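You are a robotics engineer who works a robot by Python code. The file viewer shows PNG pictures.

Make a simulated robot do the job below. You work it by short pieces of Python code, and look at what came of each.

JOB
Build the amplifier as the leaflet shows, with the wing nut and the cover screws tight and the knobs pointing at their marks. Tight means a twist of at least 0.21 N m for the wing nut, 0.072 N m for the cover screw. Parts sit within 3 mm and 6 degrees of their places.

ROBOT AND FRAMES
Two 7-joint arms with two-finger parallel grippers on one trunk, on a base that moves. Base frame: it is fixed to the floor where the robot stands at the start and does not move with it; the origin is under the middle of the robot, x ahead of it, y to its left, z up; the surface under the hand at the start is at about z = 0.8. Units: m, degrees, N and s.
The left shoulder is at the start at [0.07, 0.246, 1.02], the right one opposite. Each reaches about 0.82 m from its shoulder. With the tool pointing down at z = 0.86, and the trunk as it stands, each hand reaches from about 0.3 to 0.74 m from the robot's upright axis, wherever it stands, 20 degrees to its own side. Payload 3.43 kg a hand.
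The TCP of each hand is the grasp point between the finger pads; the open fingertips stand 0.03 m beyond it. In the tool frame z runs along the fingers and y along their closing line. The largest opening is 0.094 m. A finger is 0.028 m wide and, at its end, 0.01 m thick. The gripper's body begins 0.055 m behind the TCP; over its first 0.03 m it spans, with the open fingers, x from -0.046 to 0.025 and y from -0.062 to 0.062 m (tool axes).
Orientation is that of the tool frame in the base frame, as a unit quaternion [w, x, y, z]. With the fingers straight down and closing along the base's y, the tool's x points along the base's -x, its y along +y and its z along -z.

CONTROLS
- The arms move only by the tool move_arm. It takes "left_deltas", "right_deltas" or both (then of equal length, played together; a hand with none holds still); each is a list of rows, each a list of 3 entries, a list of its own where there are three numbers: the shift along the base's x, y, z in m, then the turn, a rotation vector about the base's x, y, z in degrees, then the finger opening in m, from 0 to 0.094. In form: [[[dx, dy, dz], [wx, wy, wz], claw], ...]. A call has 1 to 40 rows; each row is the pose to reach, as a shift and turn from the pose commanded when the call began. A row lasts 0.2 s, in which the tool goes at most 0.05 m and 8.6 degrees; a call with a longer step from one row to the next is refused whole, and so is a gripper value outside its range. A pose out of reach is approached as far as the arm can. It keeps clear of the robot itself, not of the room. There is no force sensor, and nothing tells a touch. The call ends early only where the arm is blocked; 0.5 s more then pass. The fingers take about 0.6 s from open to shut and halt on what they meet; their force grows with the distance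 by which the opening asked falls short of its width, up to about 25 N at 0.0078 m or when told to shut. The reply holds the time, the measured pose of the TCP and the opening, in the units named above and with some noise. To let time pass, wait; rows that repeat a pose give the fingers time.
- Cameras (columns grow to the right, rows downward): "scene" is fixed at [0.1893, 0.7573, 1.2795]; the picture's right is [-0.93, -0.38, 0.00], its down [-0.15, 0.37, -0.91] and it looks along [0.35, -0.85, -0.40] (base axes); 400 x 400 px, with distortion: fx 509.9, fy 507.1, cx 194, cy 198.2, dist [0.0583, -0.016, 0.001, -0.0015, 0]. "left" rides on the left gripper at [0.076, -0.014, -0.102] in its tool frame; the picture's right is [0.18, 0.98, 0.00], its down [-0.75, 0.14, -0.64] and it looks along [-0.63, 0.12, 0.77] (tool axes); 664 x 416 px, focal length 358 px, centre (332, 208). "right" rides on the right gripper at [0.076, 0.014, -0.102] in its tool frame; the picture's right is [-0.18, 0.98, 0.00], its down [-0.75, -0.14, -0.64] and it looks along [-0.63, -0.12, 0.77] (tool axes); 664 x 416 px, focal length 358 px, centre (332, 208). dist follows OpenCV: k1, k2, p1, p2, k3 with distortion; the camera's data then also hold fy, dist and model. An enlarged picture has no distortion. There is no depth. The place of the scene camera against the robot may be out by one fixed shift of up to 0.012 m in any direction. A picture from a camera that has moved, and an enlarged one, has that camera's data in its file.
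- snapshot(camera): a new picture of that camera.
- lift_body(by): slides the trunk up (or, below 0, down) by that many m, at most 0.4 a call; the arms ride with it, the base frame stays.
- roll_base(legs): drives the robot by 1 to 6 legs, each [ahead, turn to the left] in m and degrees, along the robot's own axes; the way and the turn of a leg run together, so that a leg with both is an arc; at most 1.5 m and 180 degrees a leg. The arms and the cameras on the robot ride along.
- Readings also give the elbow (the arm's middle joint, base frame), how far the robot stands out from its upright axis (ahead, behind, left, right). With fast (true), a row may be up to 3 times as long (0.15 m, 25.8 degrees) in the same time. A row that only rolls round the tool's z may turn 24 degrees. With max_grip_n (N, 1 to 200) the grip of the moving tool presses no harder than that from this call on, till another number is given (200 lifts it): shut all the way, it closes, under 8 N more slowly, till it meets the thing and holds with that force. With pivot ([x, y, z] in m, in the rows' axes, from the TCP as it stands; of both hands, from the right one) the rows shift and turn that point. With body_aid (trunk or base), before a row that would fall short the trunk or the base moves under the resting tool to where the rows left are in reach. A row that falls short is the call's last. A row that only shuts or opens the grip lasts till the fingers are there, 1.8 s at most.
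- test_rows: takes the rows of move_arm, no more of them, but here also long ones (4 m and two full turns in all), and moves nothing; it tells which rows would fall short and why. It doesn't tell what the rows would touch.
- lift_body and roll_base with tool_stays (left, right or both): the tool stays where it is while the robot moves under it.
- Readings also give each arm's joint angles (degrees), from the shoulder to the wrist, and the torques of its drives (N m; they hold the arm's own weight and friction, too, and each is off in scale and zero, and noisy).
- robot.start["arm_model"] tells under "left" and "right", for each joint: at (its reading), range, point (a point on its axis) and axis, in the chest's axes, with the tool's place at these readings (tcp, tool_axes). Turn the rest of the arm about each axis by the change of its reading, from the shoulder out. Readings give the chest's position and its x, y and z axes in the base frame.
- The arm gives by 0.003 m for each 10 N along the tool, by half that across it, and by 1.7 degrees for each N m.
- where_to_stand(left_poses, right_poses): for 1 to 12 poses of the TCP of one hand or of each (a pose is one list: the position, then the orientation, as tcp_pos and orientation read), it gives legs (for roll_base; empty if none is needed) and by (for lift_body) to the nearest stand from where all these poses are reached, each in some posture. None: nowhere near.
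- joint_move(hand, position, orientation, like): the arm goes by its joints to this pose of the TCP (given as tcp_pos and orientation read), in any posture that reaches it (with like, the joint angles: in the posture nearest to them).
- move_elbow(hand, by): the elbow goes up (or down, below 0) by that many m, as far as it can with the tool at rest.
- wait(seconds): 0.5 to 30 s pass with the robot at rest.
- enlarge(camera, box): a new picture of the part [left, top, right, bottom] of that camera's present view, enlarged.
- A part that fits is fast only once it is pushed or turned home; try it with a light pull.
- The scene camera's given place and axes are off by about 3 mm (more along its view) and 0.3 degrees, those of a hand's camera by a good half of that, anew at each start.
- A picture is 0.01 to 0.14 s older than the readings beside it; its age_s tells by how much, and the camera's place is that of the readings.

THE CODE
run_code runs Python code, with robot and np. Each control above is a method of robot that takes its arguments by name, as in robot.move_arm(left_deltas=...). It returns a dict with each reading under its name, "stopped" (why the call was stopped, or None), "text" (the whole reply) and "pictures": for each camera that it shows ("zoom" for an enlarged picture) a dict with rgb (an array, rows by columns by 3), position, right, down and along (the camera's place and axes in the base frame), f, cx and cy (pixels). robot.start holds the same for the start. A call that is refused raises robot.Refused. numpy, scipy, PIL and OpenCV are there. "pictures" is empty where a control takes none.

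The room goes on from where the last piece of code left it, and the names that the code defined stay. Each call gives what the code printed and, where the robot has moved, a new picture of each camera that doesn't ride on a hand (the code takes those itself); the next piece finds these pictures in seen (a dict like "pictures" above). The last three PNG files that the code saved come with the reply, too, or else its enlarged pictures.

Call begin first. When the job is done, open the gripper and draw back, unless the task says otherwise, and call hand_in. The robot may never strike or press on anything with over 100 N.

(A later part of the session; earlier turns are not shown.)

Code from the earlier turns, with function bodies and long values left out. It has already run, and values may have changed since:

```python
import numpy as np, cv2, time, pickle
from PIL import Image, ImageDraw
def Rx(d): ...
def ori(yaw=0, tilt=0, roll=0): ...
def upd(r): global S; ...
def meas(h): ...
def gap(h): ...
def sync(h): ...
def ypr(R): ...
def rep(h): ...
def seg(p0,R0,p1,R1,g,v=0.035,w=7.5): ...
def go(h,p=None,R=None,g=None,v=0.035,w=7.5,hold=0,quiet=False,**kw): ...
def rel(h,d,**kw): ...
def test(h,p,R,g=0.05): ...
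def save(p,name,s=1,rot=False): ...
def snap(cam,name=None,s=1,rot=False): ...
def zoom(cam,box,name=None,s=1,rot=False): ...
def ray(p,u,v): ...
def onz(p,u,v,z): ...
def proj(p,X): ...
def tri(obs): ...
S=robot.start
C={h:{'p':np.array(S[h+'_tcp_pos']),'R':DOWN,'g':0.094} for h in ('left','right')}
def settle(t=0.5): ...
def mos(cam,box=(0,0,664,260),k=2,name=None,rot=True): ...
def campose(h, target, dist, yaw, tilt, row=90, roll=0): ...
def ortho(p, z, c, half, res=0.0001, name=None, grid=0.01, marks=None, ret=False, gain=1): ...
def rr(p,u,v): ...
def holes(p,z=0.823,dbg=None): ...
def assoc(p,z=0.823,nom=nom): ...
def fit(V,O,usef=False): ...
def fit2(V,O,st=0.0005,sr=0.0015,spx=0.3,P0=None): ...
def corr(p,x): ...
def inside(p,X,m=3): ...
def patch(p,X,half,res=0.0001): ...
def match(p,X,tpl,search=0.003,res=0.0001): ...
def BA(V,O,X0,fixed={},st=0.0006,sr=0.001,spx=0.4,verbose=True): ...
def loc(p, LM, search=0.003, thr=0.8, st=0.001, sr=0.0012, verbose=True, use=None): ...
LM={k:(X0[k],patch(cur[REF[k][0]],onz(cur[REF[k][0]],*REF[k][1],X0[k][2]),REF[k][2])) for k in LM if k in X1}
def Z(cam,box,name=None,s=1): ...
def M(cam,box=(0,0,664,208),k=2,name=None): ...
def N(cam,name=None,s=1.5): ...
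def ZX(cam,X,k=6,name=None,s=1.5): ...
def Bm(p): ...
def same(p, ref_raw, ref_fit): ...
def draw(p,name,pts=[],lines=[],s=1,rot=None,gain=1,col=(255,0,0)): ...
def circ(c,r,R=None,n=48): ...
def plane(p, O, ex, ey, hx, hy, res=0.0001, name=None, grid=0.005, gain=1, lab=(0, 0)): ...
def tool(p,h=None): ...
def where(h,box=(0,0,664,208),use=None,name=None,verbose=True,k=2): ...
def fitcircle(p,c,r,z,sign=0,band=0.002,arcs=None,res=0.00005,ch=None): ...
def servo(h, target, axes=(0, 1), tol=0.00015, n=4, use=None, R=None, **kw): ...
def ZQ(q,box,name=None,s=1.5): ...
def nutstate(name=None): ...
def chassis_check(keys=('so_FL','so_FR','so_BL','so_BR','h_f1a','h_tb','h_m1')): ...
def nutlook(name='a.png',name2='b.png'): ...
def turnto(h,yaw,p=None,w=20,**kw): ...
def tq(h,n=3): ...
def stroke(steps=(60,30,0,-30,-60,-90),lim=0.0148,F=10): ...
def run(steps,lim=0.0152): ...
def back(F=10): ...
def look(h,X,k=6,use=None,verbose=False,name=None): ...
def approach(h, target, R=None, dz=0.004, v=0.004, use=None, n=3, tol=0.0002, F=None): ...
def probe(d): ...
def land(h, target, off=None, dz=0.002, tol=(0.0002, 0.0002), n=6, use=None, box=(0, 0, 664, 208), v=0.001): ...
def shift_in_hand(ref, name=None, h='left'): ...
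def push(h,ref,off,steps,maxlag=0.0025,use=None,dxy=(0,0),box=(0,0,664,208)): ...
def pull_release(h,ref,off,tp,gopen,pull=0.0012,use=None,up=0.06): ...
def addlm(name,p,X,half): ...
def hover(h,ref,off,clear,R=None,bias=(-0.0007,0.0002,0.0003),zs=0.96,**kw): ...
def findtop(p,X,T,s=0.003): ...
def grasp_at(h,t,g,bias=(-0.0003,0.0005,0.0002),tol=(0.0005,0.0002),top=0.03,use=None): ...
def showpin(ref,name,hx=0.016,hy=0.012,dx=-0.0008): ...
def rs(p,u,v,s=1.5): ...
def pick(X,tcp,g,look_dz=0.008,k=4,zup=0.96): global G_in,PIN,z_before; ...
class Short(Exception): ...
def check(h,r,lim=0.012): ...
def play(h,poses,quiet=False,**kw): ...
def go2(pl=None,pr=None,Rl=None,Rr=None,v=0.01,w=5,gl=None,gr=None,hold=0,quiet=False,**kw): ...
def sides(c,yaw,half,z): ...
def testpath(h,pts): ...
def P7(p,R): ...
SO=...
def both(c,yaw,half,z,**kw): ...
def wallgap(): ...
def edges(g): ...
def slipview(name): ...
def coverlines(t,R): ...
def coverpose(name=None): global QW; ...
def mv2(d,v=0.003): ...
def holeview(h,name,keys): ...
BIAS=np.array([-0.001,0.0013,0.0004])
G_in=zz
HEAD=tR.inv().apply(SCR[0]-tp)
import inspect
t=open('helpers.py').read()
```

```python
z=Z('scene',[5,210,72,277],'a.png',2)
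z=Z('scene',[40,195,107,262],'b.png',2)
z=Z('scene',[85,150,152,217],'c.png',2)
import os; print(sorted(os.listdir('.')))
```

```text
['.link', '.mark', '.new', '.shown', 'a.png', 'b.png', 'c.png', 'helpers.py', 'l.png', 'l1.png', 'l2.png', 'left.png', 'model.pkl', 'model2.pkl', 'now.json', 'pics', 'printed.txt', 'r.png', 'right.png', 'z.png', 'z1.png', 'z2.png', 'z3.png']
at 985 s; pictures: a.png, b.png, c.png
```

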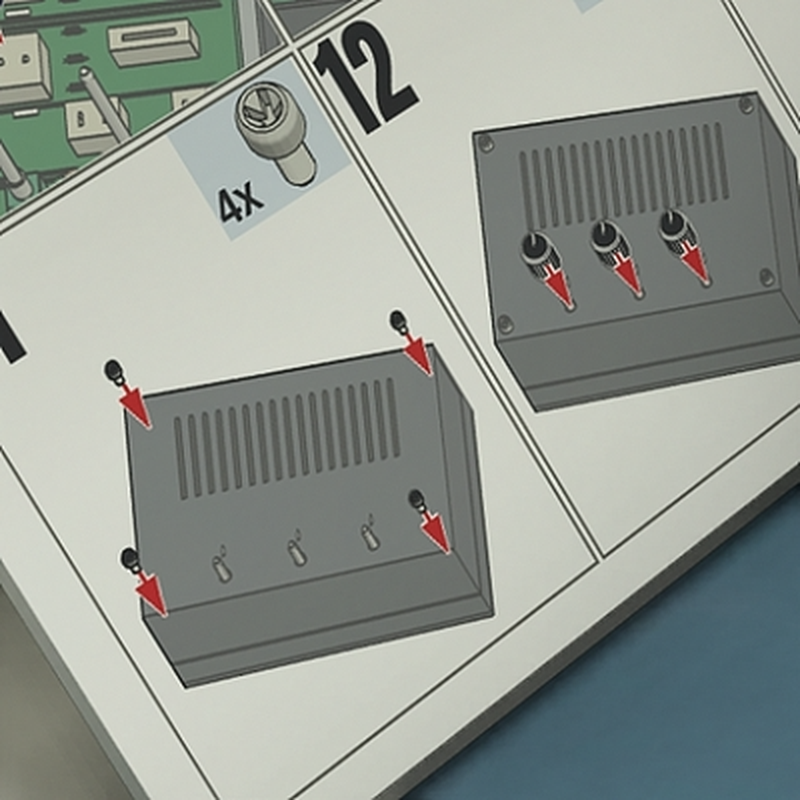

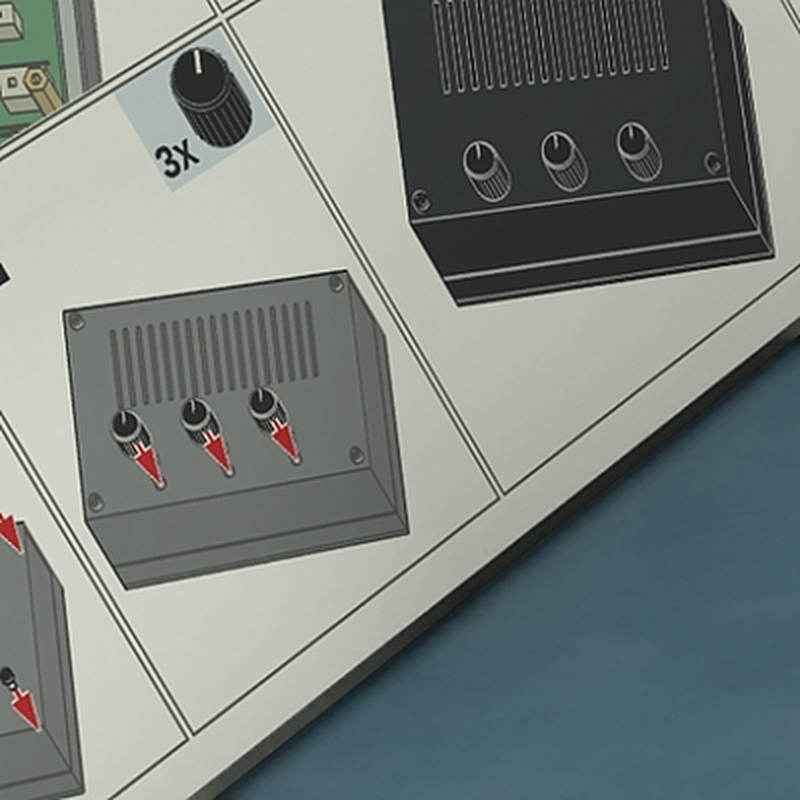

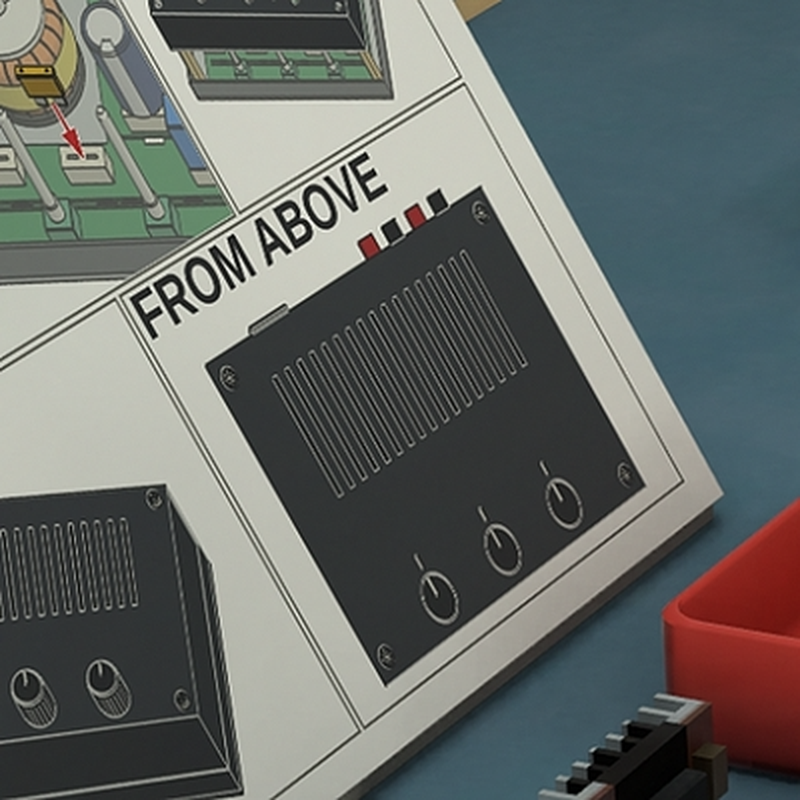

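```python
TIP=np.array([-0.0008,0,0.0394])
HO={k:np.r_[v[:2],0.8648] for k,v in SO.items()}
q,tp,tR=hover('left',HO['FR'],TIP,0.003,R=ori(0),bias=BIAS,zs=0.96,tol=(0.0003,0.0003),n=4)[:3]
q,zz,tp,tR=look('left',HO['FR']+[0,0,0.004],6)
X=tp+tR.apply(TIP); print(X,tp-C['left']['p'])
draw(zz,'a.png',[X,HO['FR']],[circ(HO['FR'],0.00315)],s=1.5,gain=1.5)
z=ZX('scene',HO['FR']+[0,0,0.006],6)
draw(z,'b.png',[],[],s=2,gain=1.5)
save(q,'c.png',1,True)
```

```text
land n=12 off mm [-0.12 -0.09 -0.13] ytr [ 0.04 -0.05 -0.04]
[0.3484 0.088  0.8679] [-0.0008  0.0014  0.0005]
at 989 s; pictures: scene, a.png, b.png, c.png
```

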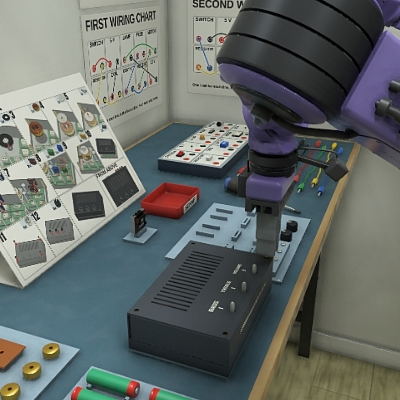

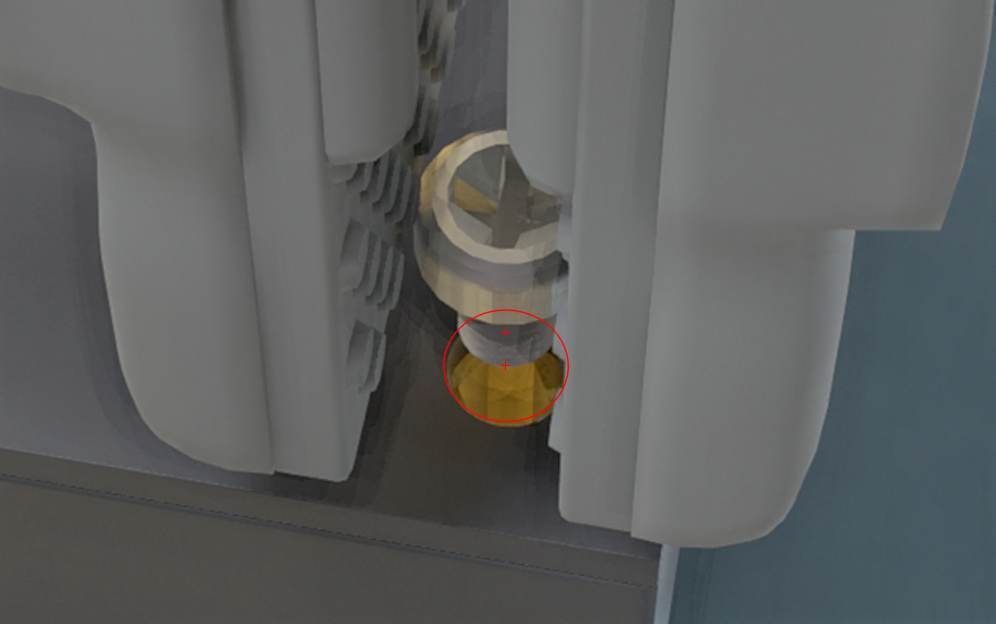

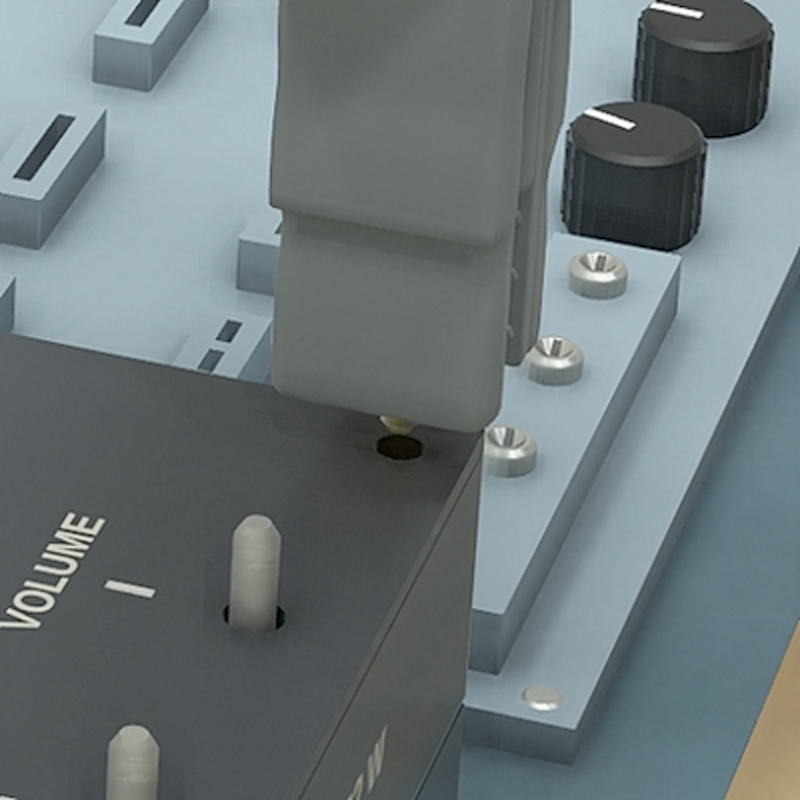

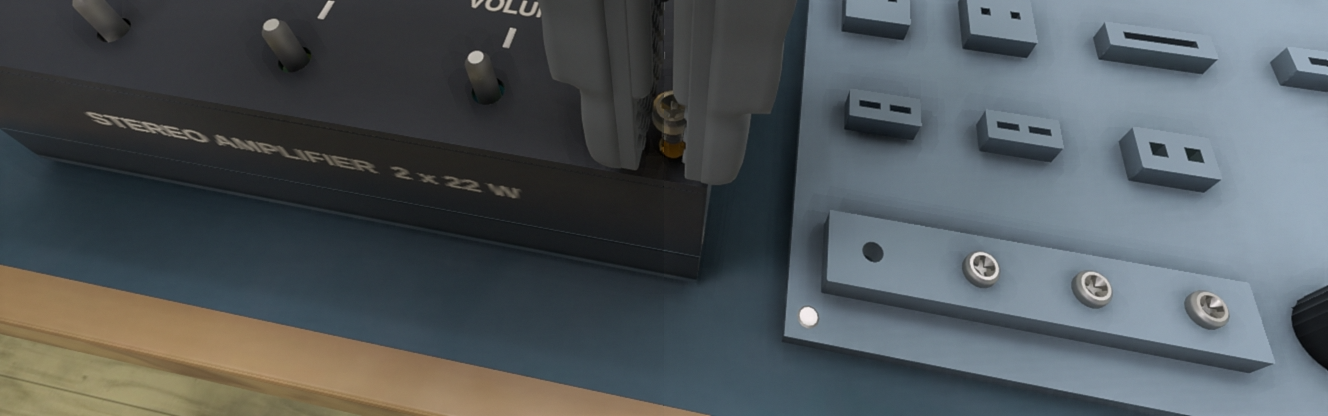

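```python
q,tp,tR=push('left',SO['FR'],TIP,[0.004,0.002,0.0015,0.0012,0.0012,0.0012],maxlag=0.0013)
q,zz,tp,tR=look('left',HO['FR']+[0,0,0.004],6)
draw(zz,'a.png',[],[circ(HO['FR'],0.00315)],s=1.5,gain=1.5)
print(shift_in_hand(G_in,'b.png'))
```

```text
push n=10 pin-ref mm [-0.09  0.7   1.8 ] true-cmd [-1.    2.06  0.2 ] ytr [ 0.05 -0.14 -0.09] gap 0.0079 tq [11.24, 1.61, 6.36, -1.9] 
  push n=9 pin-ref mm [ 0.07  0.52 -0.14] true-cmd [-0.9   1.86  0.26] ytr [ 0.05 -0.05 -0.05] gap 0.0079 tq [11.16, 1.29, 6.35, -1.78] 
  push n=8 pin-ref mm [ 0.25  0.5  -1.35] true-cmd [-0.68  1.87  0.55] ytr [ 0.03 -0.1  -0.11] gap 0.0079 tq [11.02, 1.27, 6.35, -1.63] 
  push n=7 pin-ref mm [-0.51  0.42 -2.29] true-cmd [-1.41  1.73  0.81] ytr [ 0.05 -0.15 -0.02] gap 0.0079 tq [10.64, 1.32, 6.09, -1.48] 
  push n=7 pin-ref mm [-0.51  0.42 -2.29] true-cmd [-1.42  1.73  2.01] ytr [ 0.05 -0.13 -0.03] gap 0.0079 tq [10.33, 1.16, 5.73, -1.29] 
{'position': array([0.2712, 0.0756, 1.0003]), 'right': array([-0.1863,  0.9825,  0.0009]), 'down': array([0.755 , 0.1426, 0.6401]), 'along': array([ 0.6287,  0.12  , -0.7683]), 'f': 2125.0, 'cx': 346.9, 'cy': 517.0, 'age_s': 0.112, 'rgb': array([[[38, 49, 57],
        [38, 50, 57],
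        [38, 52, 59],
        ...,
        [44, 41, 38],
        [44, 41, 37],
        [44, 40, 36]],

       [[37, 50, 57],
        [38, 51, 58],
        [38, 51, 59],
        ...,
        [42, 40, 37],
        [43, 40, 36],
        [43, 39, 36]],

       [[36, 50, 56],
        [39, 52, 59],
        [37, 50, 58],
        ...,
        [41, 39, 37],
        [43, 40, 37],
        [44, 40, 37]],

       ...,

       [[61, 61, 60],
        [61, 62, 61],
        [61, 62, 61],
        ...,
        [71, 72, 72],
        [71, 73, 72],
        [71, 72, 72]],

       [[60, 61, 59],
        [62, 63, 61],
        [61, 62, 60],
        ...,
        [72, 73, 73],
        [71, 72, 72],
        [73, 73, 72]],

       [[62, 61, 61],
        [62, 61, 62],
        [60, 62, 60],
        ...,
        [73, 74, 74],
        [73, 74, 74],
        [72, 72, 72]]], shape=(416, 664, 3), dtype=uint8), 'cam': 'left'}
at 996 s; pictures: scene, a.png, b.png
```

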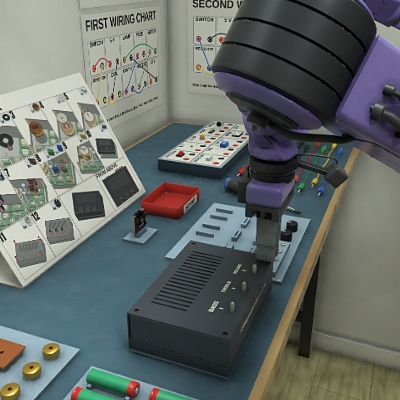

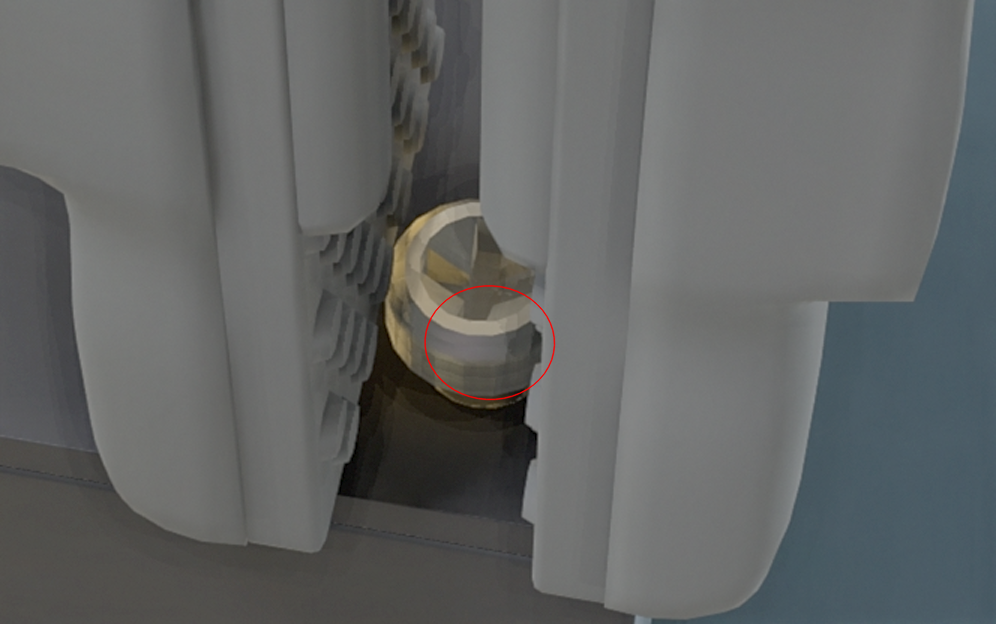

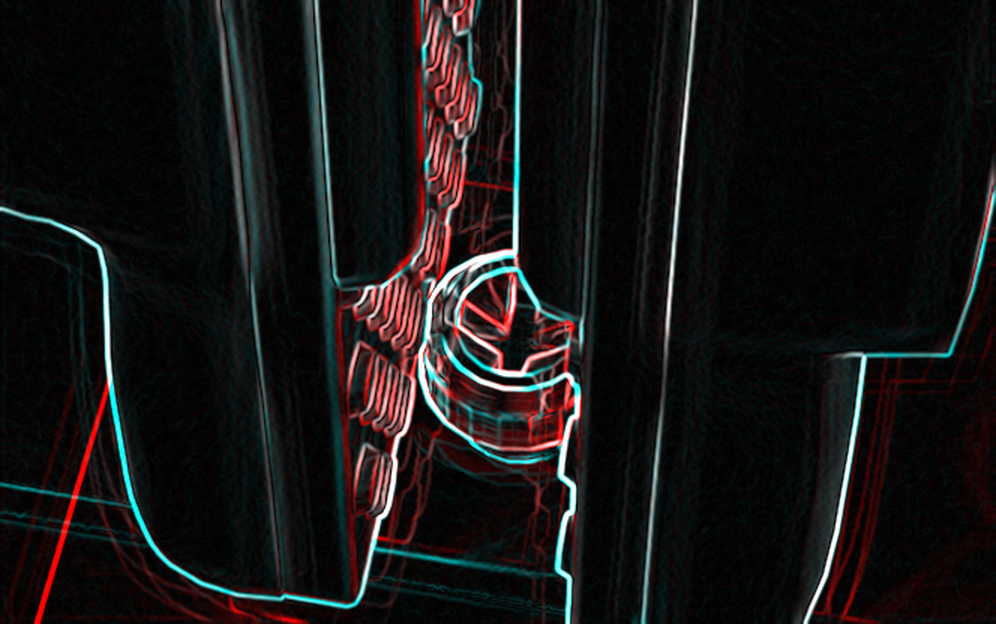

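```python
def twist(h,yaw0,yaw1,off=(0,0,0),pitch=0.0,w=15,g=None,hold=0,**kw):
    # roll about the vertical axis through the tool point off; z follows the pitch (m per turn, down for clockwise)
    c=C[h]; g=c['g'] if g is None else g; off=np.array([off[0],off[1],0.])
    A=c['p']+ori(yaw0).apply(off); n=int(np.ceil(abs(yaw1-yaw0)/w-1e-6)); ps=[]
    for k in range(1,n+1):
        y=yaw0+(yaw1-yaw0)*k/n
        ps.append((A-ori(y).apply(off)+[0,0,pitch*(y-yaw0)/360],ori(y),g))
    r=play(h,ps+[ps[-1]]*hold,quiet=True,**kw); c['yaw']=yaw1
    return r
def t7(n=4):
    v=[S['left_joint torques'][6]]
    for i in range(n-1):
        settle(); v.append(S['left_joint torques'][6])
    return float(np.mean(v))
def st(ref,off,n=3):
    settle(); T=t7(n); q,tp,tR=where('left',verbose=False); X=tp+tR.apply(off)
    print('yaw cmd %.0f'%C['left']['yaw'],'n=%s'%q.get('nlm'),'pt-ref',np.round((X-ref)*1000,2),'true-cmd',np.round((tp-C['left']['p'])*1000,2),'ytr',np.round(ypr(tR),2),'gap',gap('left'),'t7 %.3f'%T,'j7',S['left_joint angles'][6])
    return q,tp,tR
C['left']['yaw']=0
st(SO['FR'],TIP)
for y0,y1 in((0,-30),(-30,-60),(-60,-90)):
    twist('left',y0,y1,TIP,0.0008); q,tp,tR=st(SO['FR'],TIP)
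_=shift_in_hand(G_in,'b.png'); save(q,'a.png',1,True)
print([l for l in S['text'].split('\n') if 'allow' in l], S['left_joint angles'])
print(robot.start['arm_model']['left'])
```

```text
yaw cmd 0 n=7 pt-ref [-0.52  0.42 -2.27] true-cmd [-1.43  1.74  2.03] ytr [ 0.05 -0.12 -0.03] gap 0.0079 t7 0.057 j7 102.3
yaw cmd -30 n=10 pt-ref [-0.21  0.15 -2.7 ] true-cmd [-1.16  1.37  1.67] ytr [-30.06  -0.13   0.07] gap 0.0079 t7 0.037 j7 76.2
yaw cmd -60 n=9 pt-ref [-0.08  0.07 -2.74] true-cmd [-0.95  1.27  1.69] ytr [-59.84  -0.22  -0.1 ] gap 0.0079 t7 0.043 j7 49.2
yaw cmd -90 n=8 pt-ref [-0.14  0.05 -2.68] true-cmd [-0.8   1.29  1.82] ytr [-89.77  -0.08  -0.51] gap 0.0079 t7 0.050 j7 21.6
[] [113.0, 40.4, 72.2, 128.8, -49.7, -92.6, 21.6]
{'at': [155.2, 7.94, 17.66, 60.25, 26.8, -120.58, 52.39], 'range': [[-66.0, 170.0], [-23.0, 147.0], [-147.0, 147.0], [2.0, 144.0], [-164.0, 164.0], [-164.0, 164.0], [-172.0, 172.0]], 'point': [[0.0699, 0.1771, 0.0001], [0.0699, 0.2463, 0.0001], [0.106, 0.2583, 0.0782], [0.2163, 0.2774, 0.2497], [0.3181, 0.2648, 0.2923], [0.5393, 0.2211, 0.3224], [0.5393, 0.2211, 0.2674]], 'axis': [[0.0, -1.0, 0.0], [-0.9078, 0.0, 0.4194], [-0.4154, -0.1382, -0.8991], [0.2201, 0.9437, -0.2468], [-0.9724, 0.1922, -0.1323], [-0.6867, -0.5283, 0.4994], [-0.001, -0.0001, 1.0]], 'slides': [False, False, False, False, False, False, False], 'tcp': [0.5395, 0.2211, 0.1324], 'tool_axes': [[-1.0, 0.0005, -0.001], [0.0005, 1.0, 0.0001], [0.001, 0.0001, -1.0]]}
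at 1005 s; pictures: scene, b.png, a.png
```

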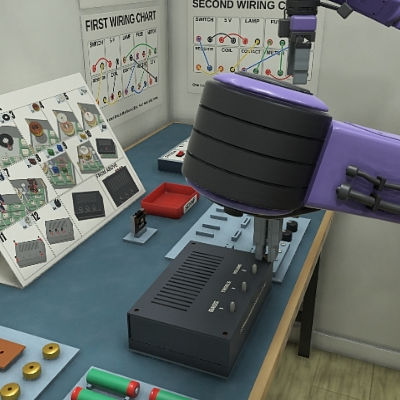

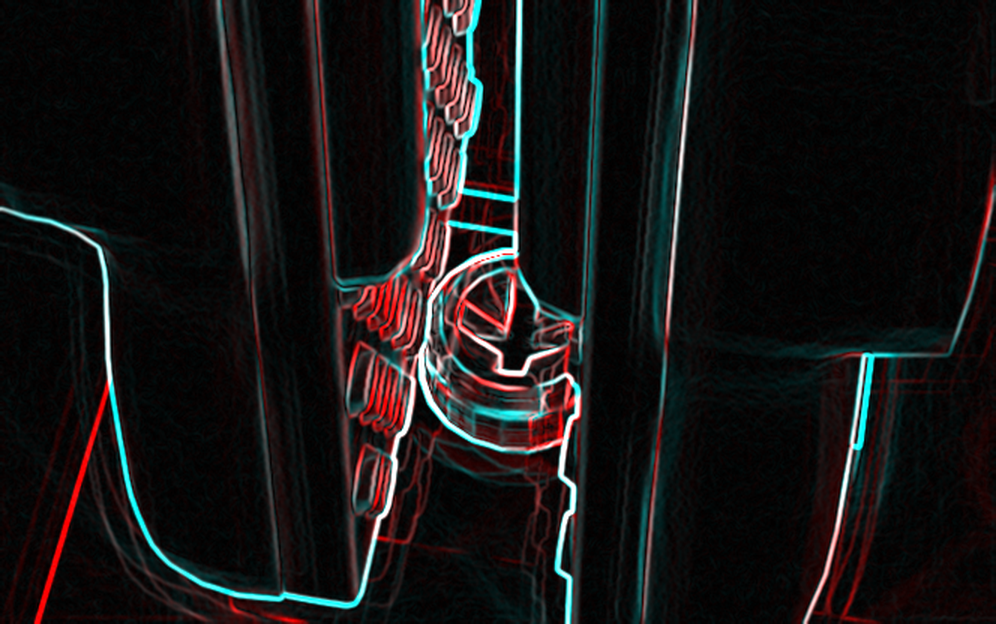

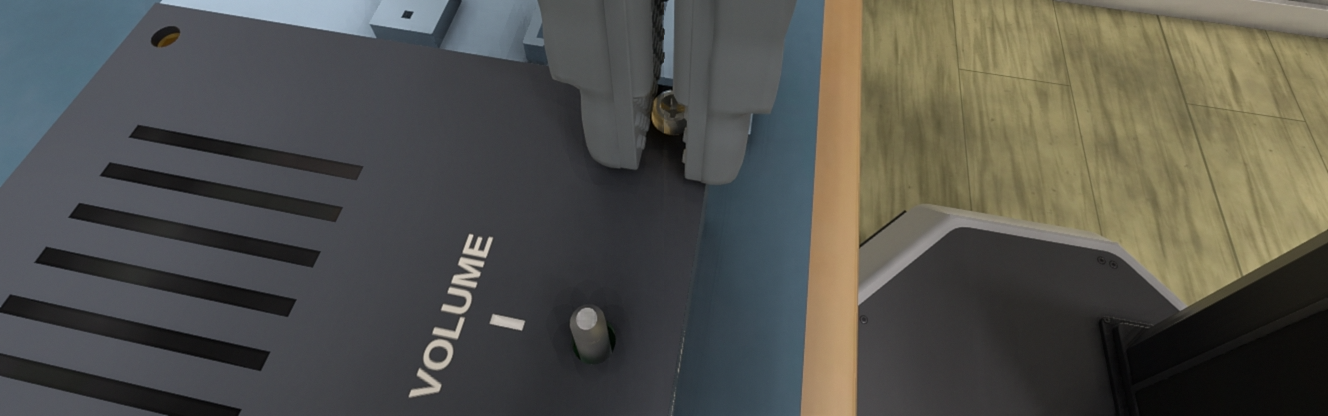

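```python
for y0,y1 in((-90,-135),(-135,-180),(-180,-225),(-225,-270)):
    twist('left',y0,y1,TIP,0.0008); q,tp,tR=st(SO['FR'],TIP)
    if S['left_joint angles'][6]<-125: break
_=shift_in_hand(G_in,'b.png'); save(q,'a.png',1,True)
print(S['left_joint angles'],S['left_elbow'])
```

```text
yaw cmd -135 n=6 pt-ref [-0.22  0.01 -3.13] true-cmd [-0.98  1.32  1.47] ytr [-134.93    0.26   -0.25] gap 0.0079 t7 0.047 j7 -19.4
yaw cmd -180 n=11 pt-ref [-0.26  0.11 -3.41] true-cmd [-1.21  1.26  1.29] ytr [179.89   0.08  -0.23] gap 0.0079 t7 0.043 j7 -60.1
yaw cmd -225 n=8 pt-ref [-0.12 -0.07 -3.49] true-cmd [-0.95  1.16  1.3 ] ytr [134.84   0.25   0.1 ] gap 0.0079 t7 0.027 j7 -101.9
yaw cmd -270 n=4 pt-ref [-0.1   0.25 -4.08] true-cmd [-1.09  1.6   0.82] ytr [89.83 -0.08  0.02] gap 0.008 t7 0.037 j7 -143.1
[82.0, 42.0, 100.0, 129.0, -50.7, -120.0, -143.1] [0.297, 0.4207, 1.0481]
at 1016 s; pictures: scene, b.png, a.png
```

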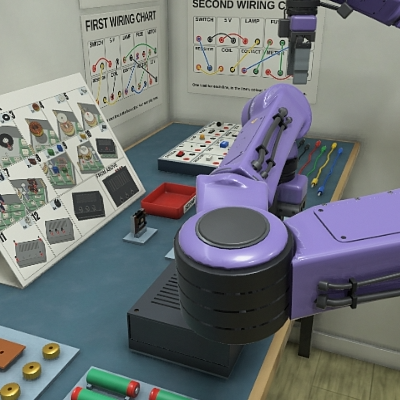

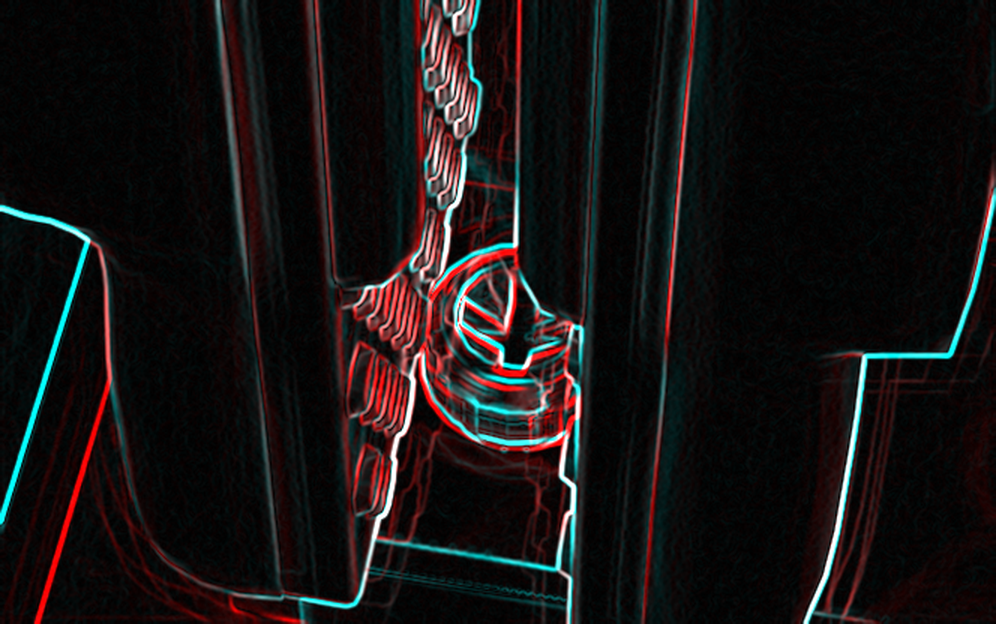

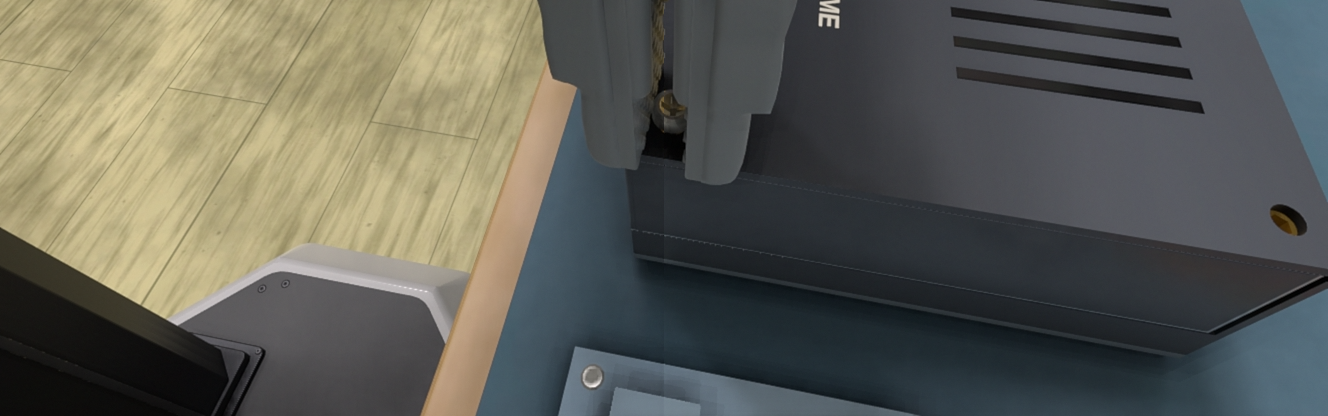

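```python
rel('left',[0,0,0.0006],quiet=True)
go('left',g=0.018,quiet=True)
BIAS=np.array([-0.001,0.0013,0.0004])
def over(k,z): return np.r_[SO[k][:2],z]-BIAS
go('left',over('FR',0.8990),quiet=True)
twist('left',-270,-135,w=20); twist('left',-135,0,w=20)
print(S['left_joint angles'],S['left_elbow'])
settle(); q,zz,tp,tR=look('left',HO['FR']+[0,0,0.004],6,verbose=True)
draw(zz,'a.png',[],[circ(HO['FR'],0.00315),circ(HO['FR']+[0,0,0.006],0.0035)],s=1.5,gain=1.5)
z=ZX('scene',HO['FR']+[0,0,0.006],6)
draw(z,'b.png',[],[],s=2,gain=1.5)
```

```text
[127.6, 34.5, 58.1, 129.0, -48.2, -77.6, 103.3] [0.2717, 0.3875, 1.2152]
loc n=7/9 med 0.21 px dpos mm [ 0.85 -0.6   0.35] deg [-0.01 -0.01  0.09]
 true tcp [0.3486 0.0876 0.8986] -cmd mm [-0.69  1.04  0.05] ytr [-0.06  0.14  0.15]
at 1022 s; pictures: scene, a.png, b.png
```

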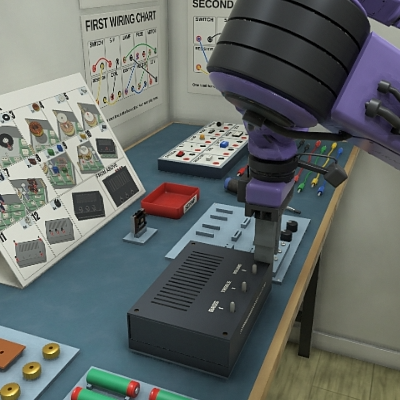

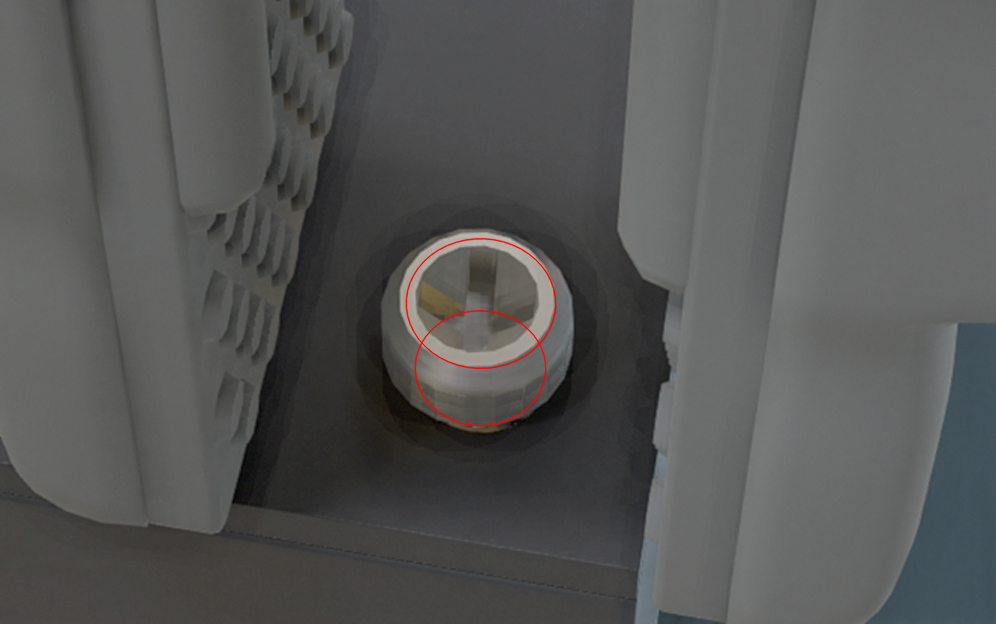

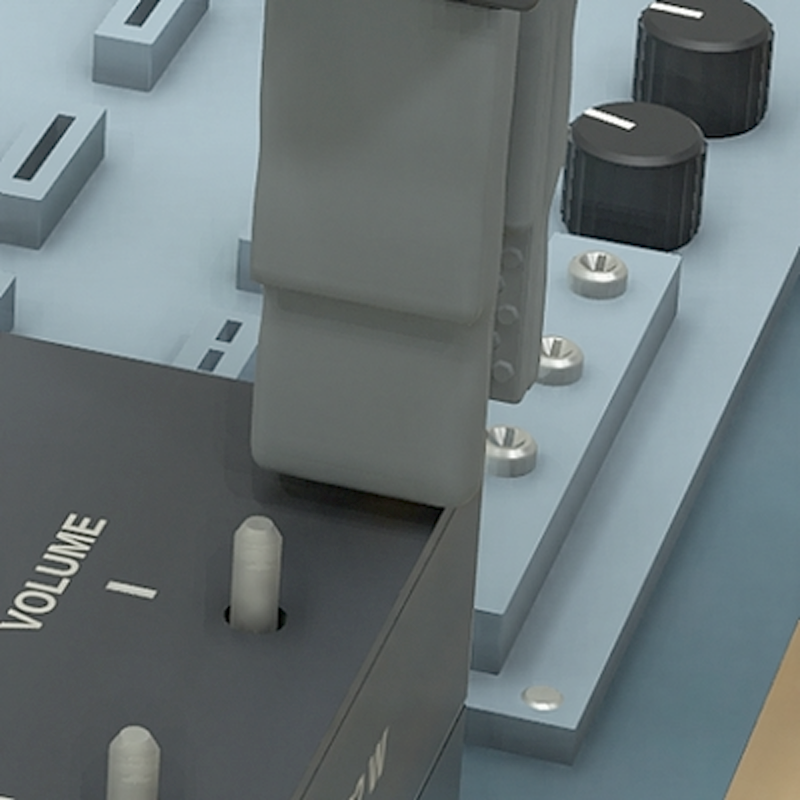

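```python
def headzoom():
    # zoom on the place between the fingertips
    p,R=meas('left'); return ZX('left',p+R.apply([0,0,0.028]),6)
def crop(z,s=1.5,gain=1.6,txt=None,w=110):
    p,R=tool(z,'left'); u,v=proj(z,p+R.apply([0,0,0.0275])); u=int(u); v=int(v)
    im=np.pad(z['rgb'],((w,w),(w,w),(0,0)))[v:v+2*w,u:u+2*w][::-1,::-1]
    im=(255*(cv2.resize(im,None,fx=s,fy=s,interpolation=cv2.INTER_CUBIC)/255.)**(1/gain)).astype(np.uint8)
    if txt: cv2.putText(im,txt,(4,16),0,0.5,(255,255,0),1)
    return im
def sheet(ims,name,nc=4):
    ims=list(ims)
    while len(ims)%nc: ims.append(np.zeros_like(ims[0]))
    Image.fromarray(np.vstack([np.hstack(ims[i:i+nc]) for i in range(0,len(ims),nc)])).save(name)
twist('left',0,30)
go('left',over('FR',0.8972),v=0.001,quiet=True)
go('left',g=0,quiet=True,max_grip_n=200)
O=np.array([0,0,0.0303])
st(HO['FR'],O); ims=[crop(headzoom(),txt='30')]
y=30
while y>-180:
    twist('left',y,y-30,pitch=0.002); y-=30
    st(HO['FR'],O); ims.append(crop(headzoom(),txt=str(y)))
    if S['left_joint torques'][6]<-0.1: break
sheet(ims,'a.png')
```

```text
yaw cmd 30 n=6 pt-ref [-0.35  0.14  2.1 ] true-cmd [-1.37  1.3   0.4 ] ytr [30.03  0.16  0.21] gap 0.0079 t7 0.043 j7 128.5
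yaw cmd 0 n=7 pt-ref [-0.04  0.18  1.92] true-cmd [-1.1   1.35  0.38] ytr [0.13 0.12 0.25] gap 0.0079 t7 0.047 j7 103.5
yaw cmd -30 n=11 pt-ref [-0.07  0.07  1.94] true-cmd [-1.16  1.27  0.57] ytr [-29.87   0.06   0.25] gap 0.0079 t7 0.087 j7 76.7
yaw cmd -60 n=10 pt-ref [ 0.05 -0.02  1.9 ] true-cmd [-1.03  1.23  0.7 ] ytr [-59.74   0.01   0.18] gap 0.0079 t7 0.077 j7 49.7
yaw cmd -90 n=7 pt-ref [-0.01 -0.02  2.02] true-cmd [-1.02  1.23  0.98] ytr [-89.99  -0.08   0.02] gap 0.0079 t7 0.037 j7 22.5
yaw cmd -120 n=6 pt-ref [ 0.02 -0.02  1.8 ] true-cmd [-0.87  1.28  0.94] ytr [-120.36    0.09   -0.18] gap 0.0079 t7 0.050 j7 -5.7
yaw cmd -150 n=9 pt-ref [ 0.06 -0.07  1.67] true-cmd [-0.68  1.19  0.96] ytr [-150.39    0.39   -0.32] gap 0.0077 t7 0.053 j7 -33.6
yaw cmd -180 n=11 pt-ref [ 0.05 -0.08  1.48] true-cmd [-0.63  1.18  0.94] ytr [179.79   0.61  -0.07] gap 0.0078 t7 0.040 j7 -61.1
at 1043 s; pictures: scene, a.png
```

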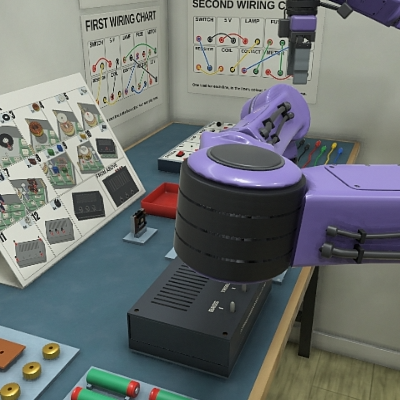

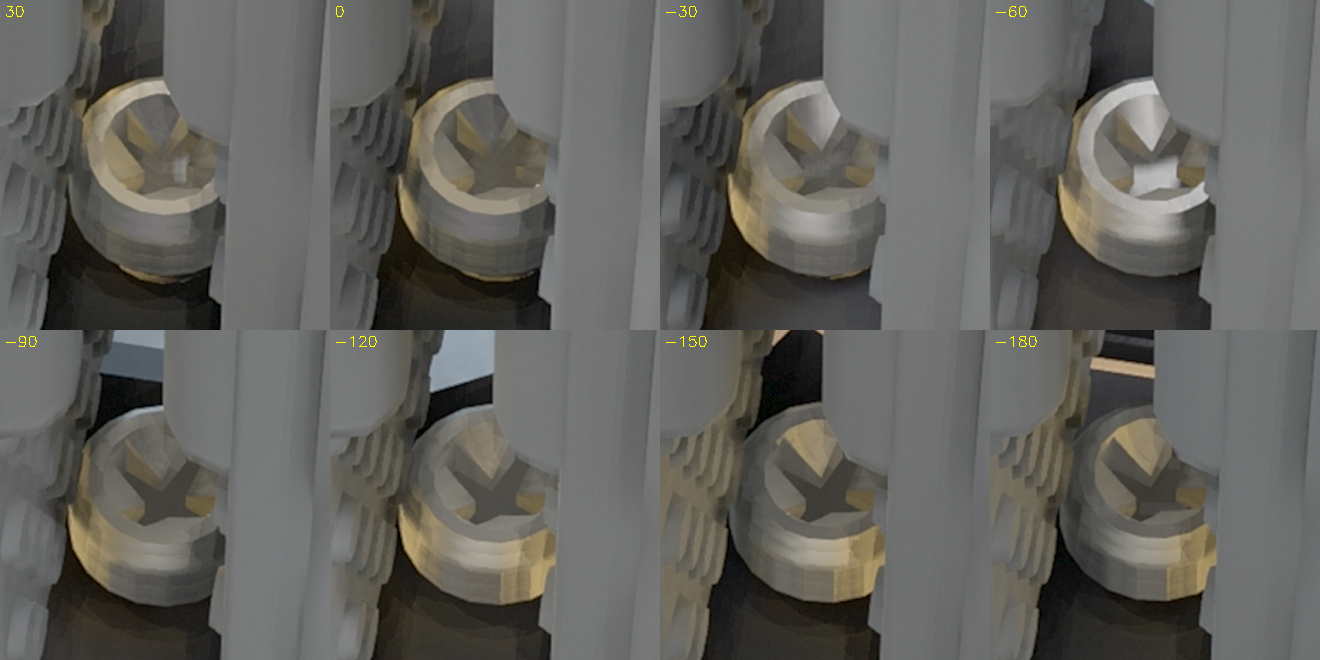

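```python
def headz(k,z0,name=None):
    settle(); q,zz,tp,tR=look('left',np.r_[SO[k][:2],z0],6)
    z=z0
    for i in range(2):
        c,r,e=fitcircle(zz,SO[k],0.0029,z,sign=0,band=0.0006)
        o=zz['position']; d=c-o; 
        s_=((SO[k][:2]-o[:2])@d[:2])/(d[:2]@d[:2]); X=o+d*s_; z=X[2]
    print(' head top %.2f mm over cover, r %.2f, lat %s, e %.2f'%((z-0.8648)*1000,r*1000,np.round((X[:2]-SO[k][:2])*1000,2),e),'true-cmd',np.round((tp-C['left']['p'])*1000,2))
    im=ortho(zz,z,SO[k],0.0066,0.00004,None,grid=0,marks=[np.r_[SO[k][:2],0.0029]],gain=1.5)
    return z,im,tp
def back(k,y1=30,meas_=None):
    rel('left',[0,0,0.0003],quiet=True)
    go('left',g=0.018,quiet=True)
    go('left',over(k,0.8985),quiet=True)
    y=C['left']['yaw']; out=None
    if y<-90: twist('left',y,-90,w=20); y=-90
    if y<0: twist('left',y,0,w=20); y=0
    if meas_: out=headz(k,meas_)
    if y!=y1: twist('left',y,y1,w=20)
    return out
def stroke(k,ztcp,y1=-180,step=30,lim=-0.02,pitch=0.001,ims=None):
    go('left',over(k,ztcp),v=0.001,quiet=True)
    go('left',g=0,quiet=True,max_grip_n=200)
    y=C['left']['yaw']; T=[]
    if ims is not None: ims.append(crop(headzoom(),txt='%d'%y))
    while y>y1:
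        twist('left',y,y-step,pitch=pitch); y-=step
        T.append(t7(2))
        if T[-1]<lim: break
    if ims is not None: ims.append(crop(headzoom(),txt='%d'%y))
    print(' stroke to',y,'t7',np.round(T,3),'gap',gap('left'))
    return T
ims=[]
z,im,tp=back('FR',30,0.8704); ims.append(im)
T=stroke('FR',0.8968,ims=ims)
if T[-1]>-0.02:
    z,im,tp=back('FR',30,z-0.0006); ims.append(im)
sheet(ims,'a.png')
```

```text
head top 5.99 mm over cover, r 2.87, lat [-0.01  0.08], e 0.00 true-cmd [-0.79  1.01  0.  ]
 stroke to -180 t7 [0.035 0.025 0.04  0.05  0.01  0.015 0.045] gap 0.0078
 head top 5.60 mm over cover, r 2.87, lat [ 0.01 -0.03], e 0.00 true-cmd [-1.31  1.21  0.17]
at 1067 s; pictures: scene, a.png
```

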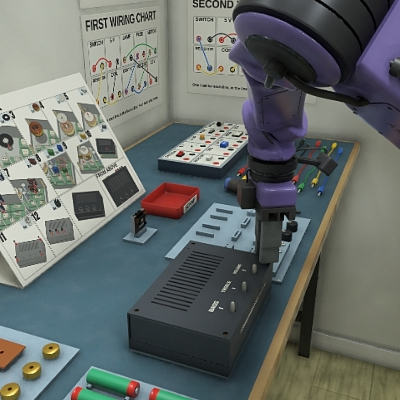

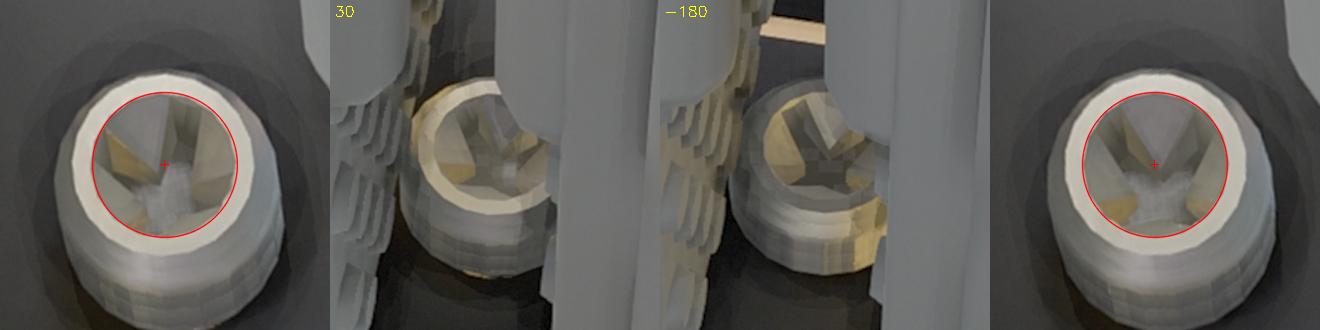

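```python
ims=[]
for i in range(4):
    T=stroke('FR',max(0.8958,z+0.0262),ims=ims,pitch=0.0008)
    if T[-1]<-0.02: break
    z,im,tp=back('FR',30,z-0.0004); ims.append(im)
sheet(ims,'a.png',3)
```

```text
stroke to -180 t7 [0.025 0.025 0.02  0.025 0.025 0.03  0.03 ] gap 0.0081
 head top 5.29 mm over cover, r 2.87, lat [ 0.01 -0.06], e 0.00 true-cmd [-1.23  1.29  0.42]
 stroke to -180 t7 [ 0.035  0.09  -0.015  0.045  0.02   0.06   0.04 ] gap 0.0082
 head top 4.74 mm over cover, r 2.87, lat [ 0.03 -0.18], e 0.00 true-cmd [-1.78  1.37 -0.13]
 stroke to -180 t7 [0.04  0.025 0.015 0.03  0.    0.015 0.02 ] gap 0.0081
 head top 4.36 mm over cover, r 2.87, lat [ 0.02 -0.11], e 0.00 true-cmd [-1.45  1.35 -0.37]
 stroke to -180 t7 [ 0.025  0.     0.02   0.     0.02   0.02  -0.035] gap 0.0083
at 1134 s; pictures: scene, a.png
```

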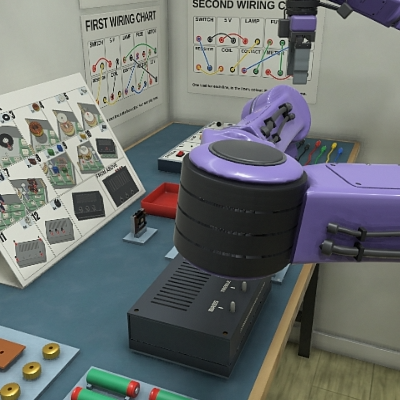

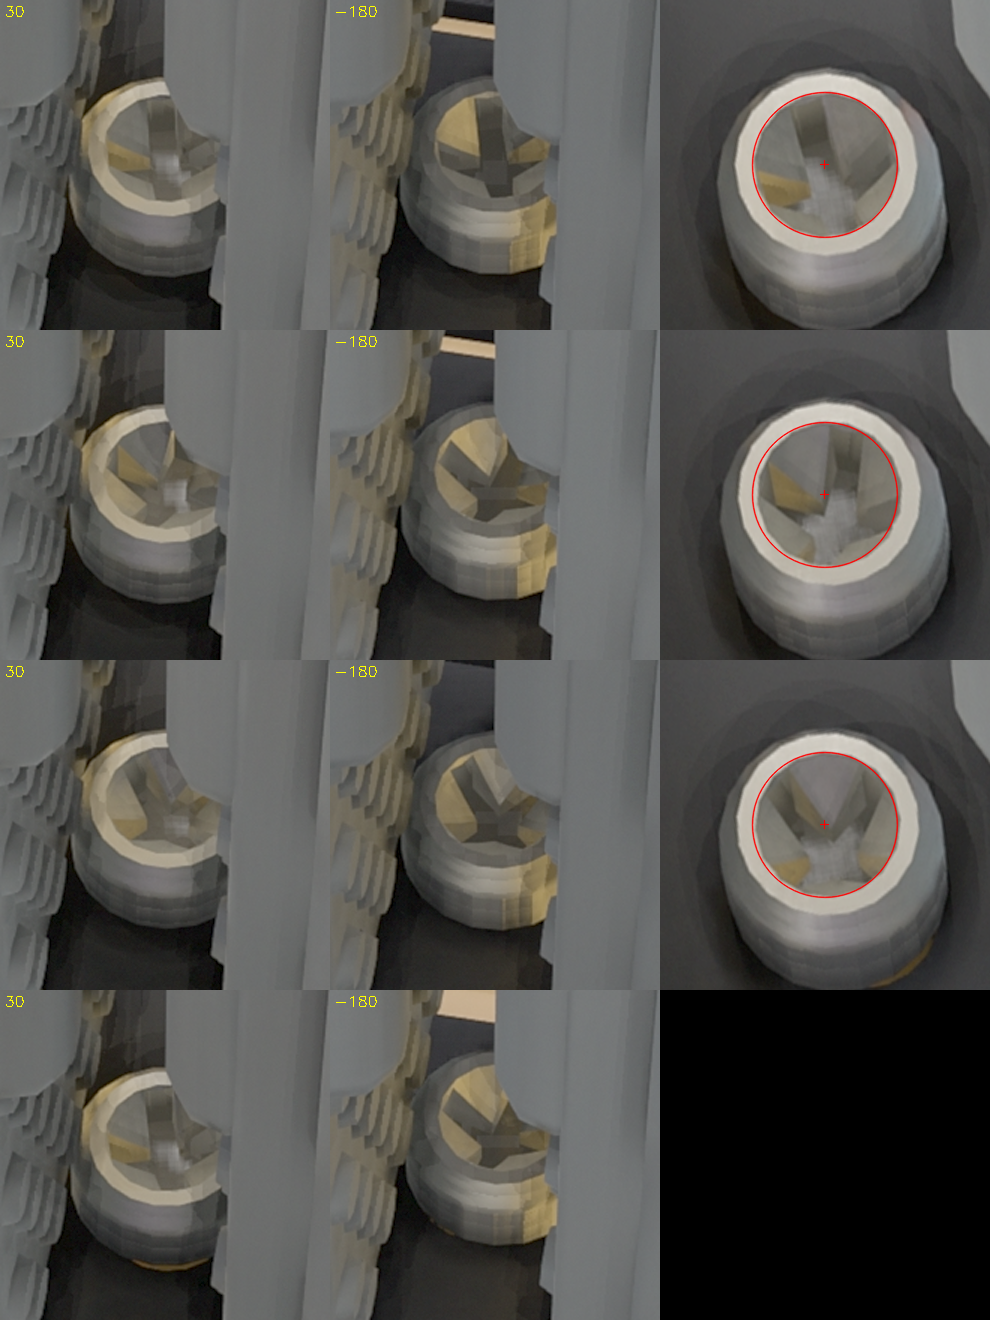

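```python
print('t7 now',t7(8))
rel('left',[0,0,0.0003],quiet=True)
go('left',g=0.03,quiet=True)
go('left',over('FR',0.905),quiet=True)
twist('left',-180,-90,w=20); twist('left',-90,0,w=20)
settle()
p=M('left',(0,0,664,208),2)
qa=loc(p,LM,use=lambda k:k.startswith('t_')); qb=loc(p,LM,use=lambda k:k.startswith(('c_','sh')))
for k,(X,tm) in LM.items():
    uv,sc=match(qa,X,tm,0.003)
    if sc>0.7: print(k,np.round((onz(qa,*uv,X[2])-X)[:2]*1000,2),round(sc,2))
zz=ZX('left',HO['FR'],6); draw(zz,'a.png',s=1.5,gain=1.6)
save(p,'b.png',1,True)
z_=ZX('scene',HO['FR']+[0,0.03,0],4); draw(z_,'c.png',s=2,gain=1.5)
```

```text
t7 now 0.028749999999999998
loc n=7/7 med 0.32 px dpos mm [0.05 0.49 0.27] deg [-0.02  0.06 -0.02]
loc n=2/2 med 0.22 px dpos mm [0.05 0.64 0.37] deg [-0.01  0.    0.05]
sh1 [-0.25 -0.12] 0.97
sh2 [-0.06 -0.05] 0.98
t_riv [ 0.05 -0.02] 0.99
t_hm1 [-0.01 -0.02] 0.99
t_ht [-0.01 -0.05] 0.98
t_hf1 [-0.05  0.14] 0.98
t_hf2 [-0.06  0.09] 0.98
t_s1 [0.04 0.02] 0.8
t_s2 [-0.01 -0.03] 0.71
t_rl0 [ 0.16 -0.02] 0.86
t_rl1 [-0.15  0.25] 0.74
t_rl2 [-0.03 -0.1 ] 0.92
at 1143 s; pictures: scene, a.png, b.png, c.png
```

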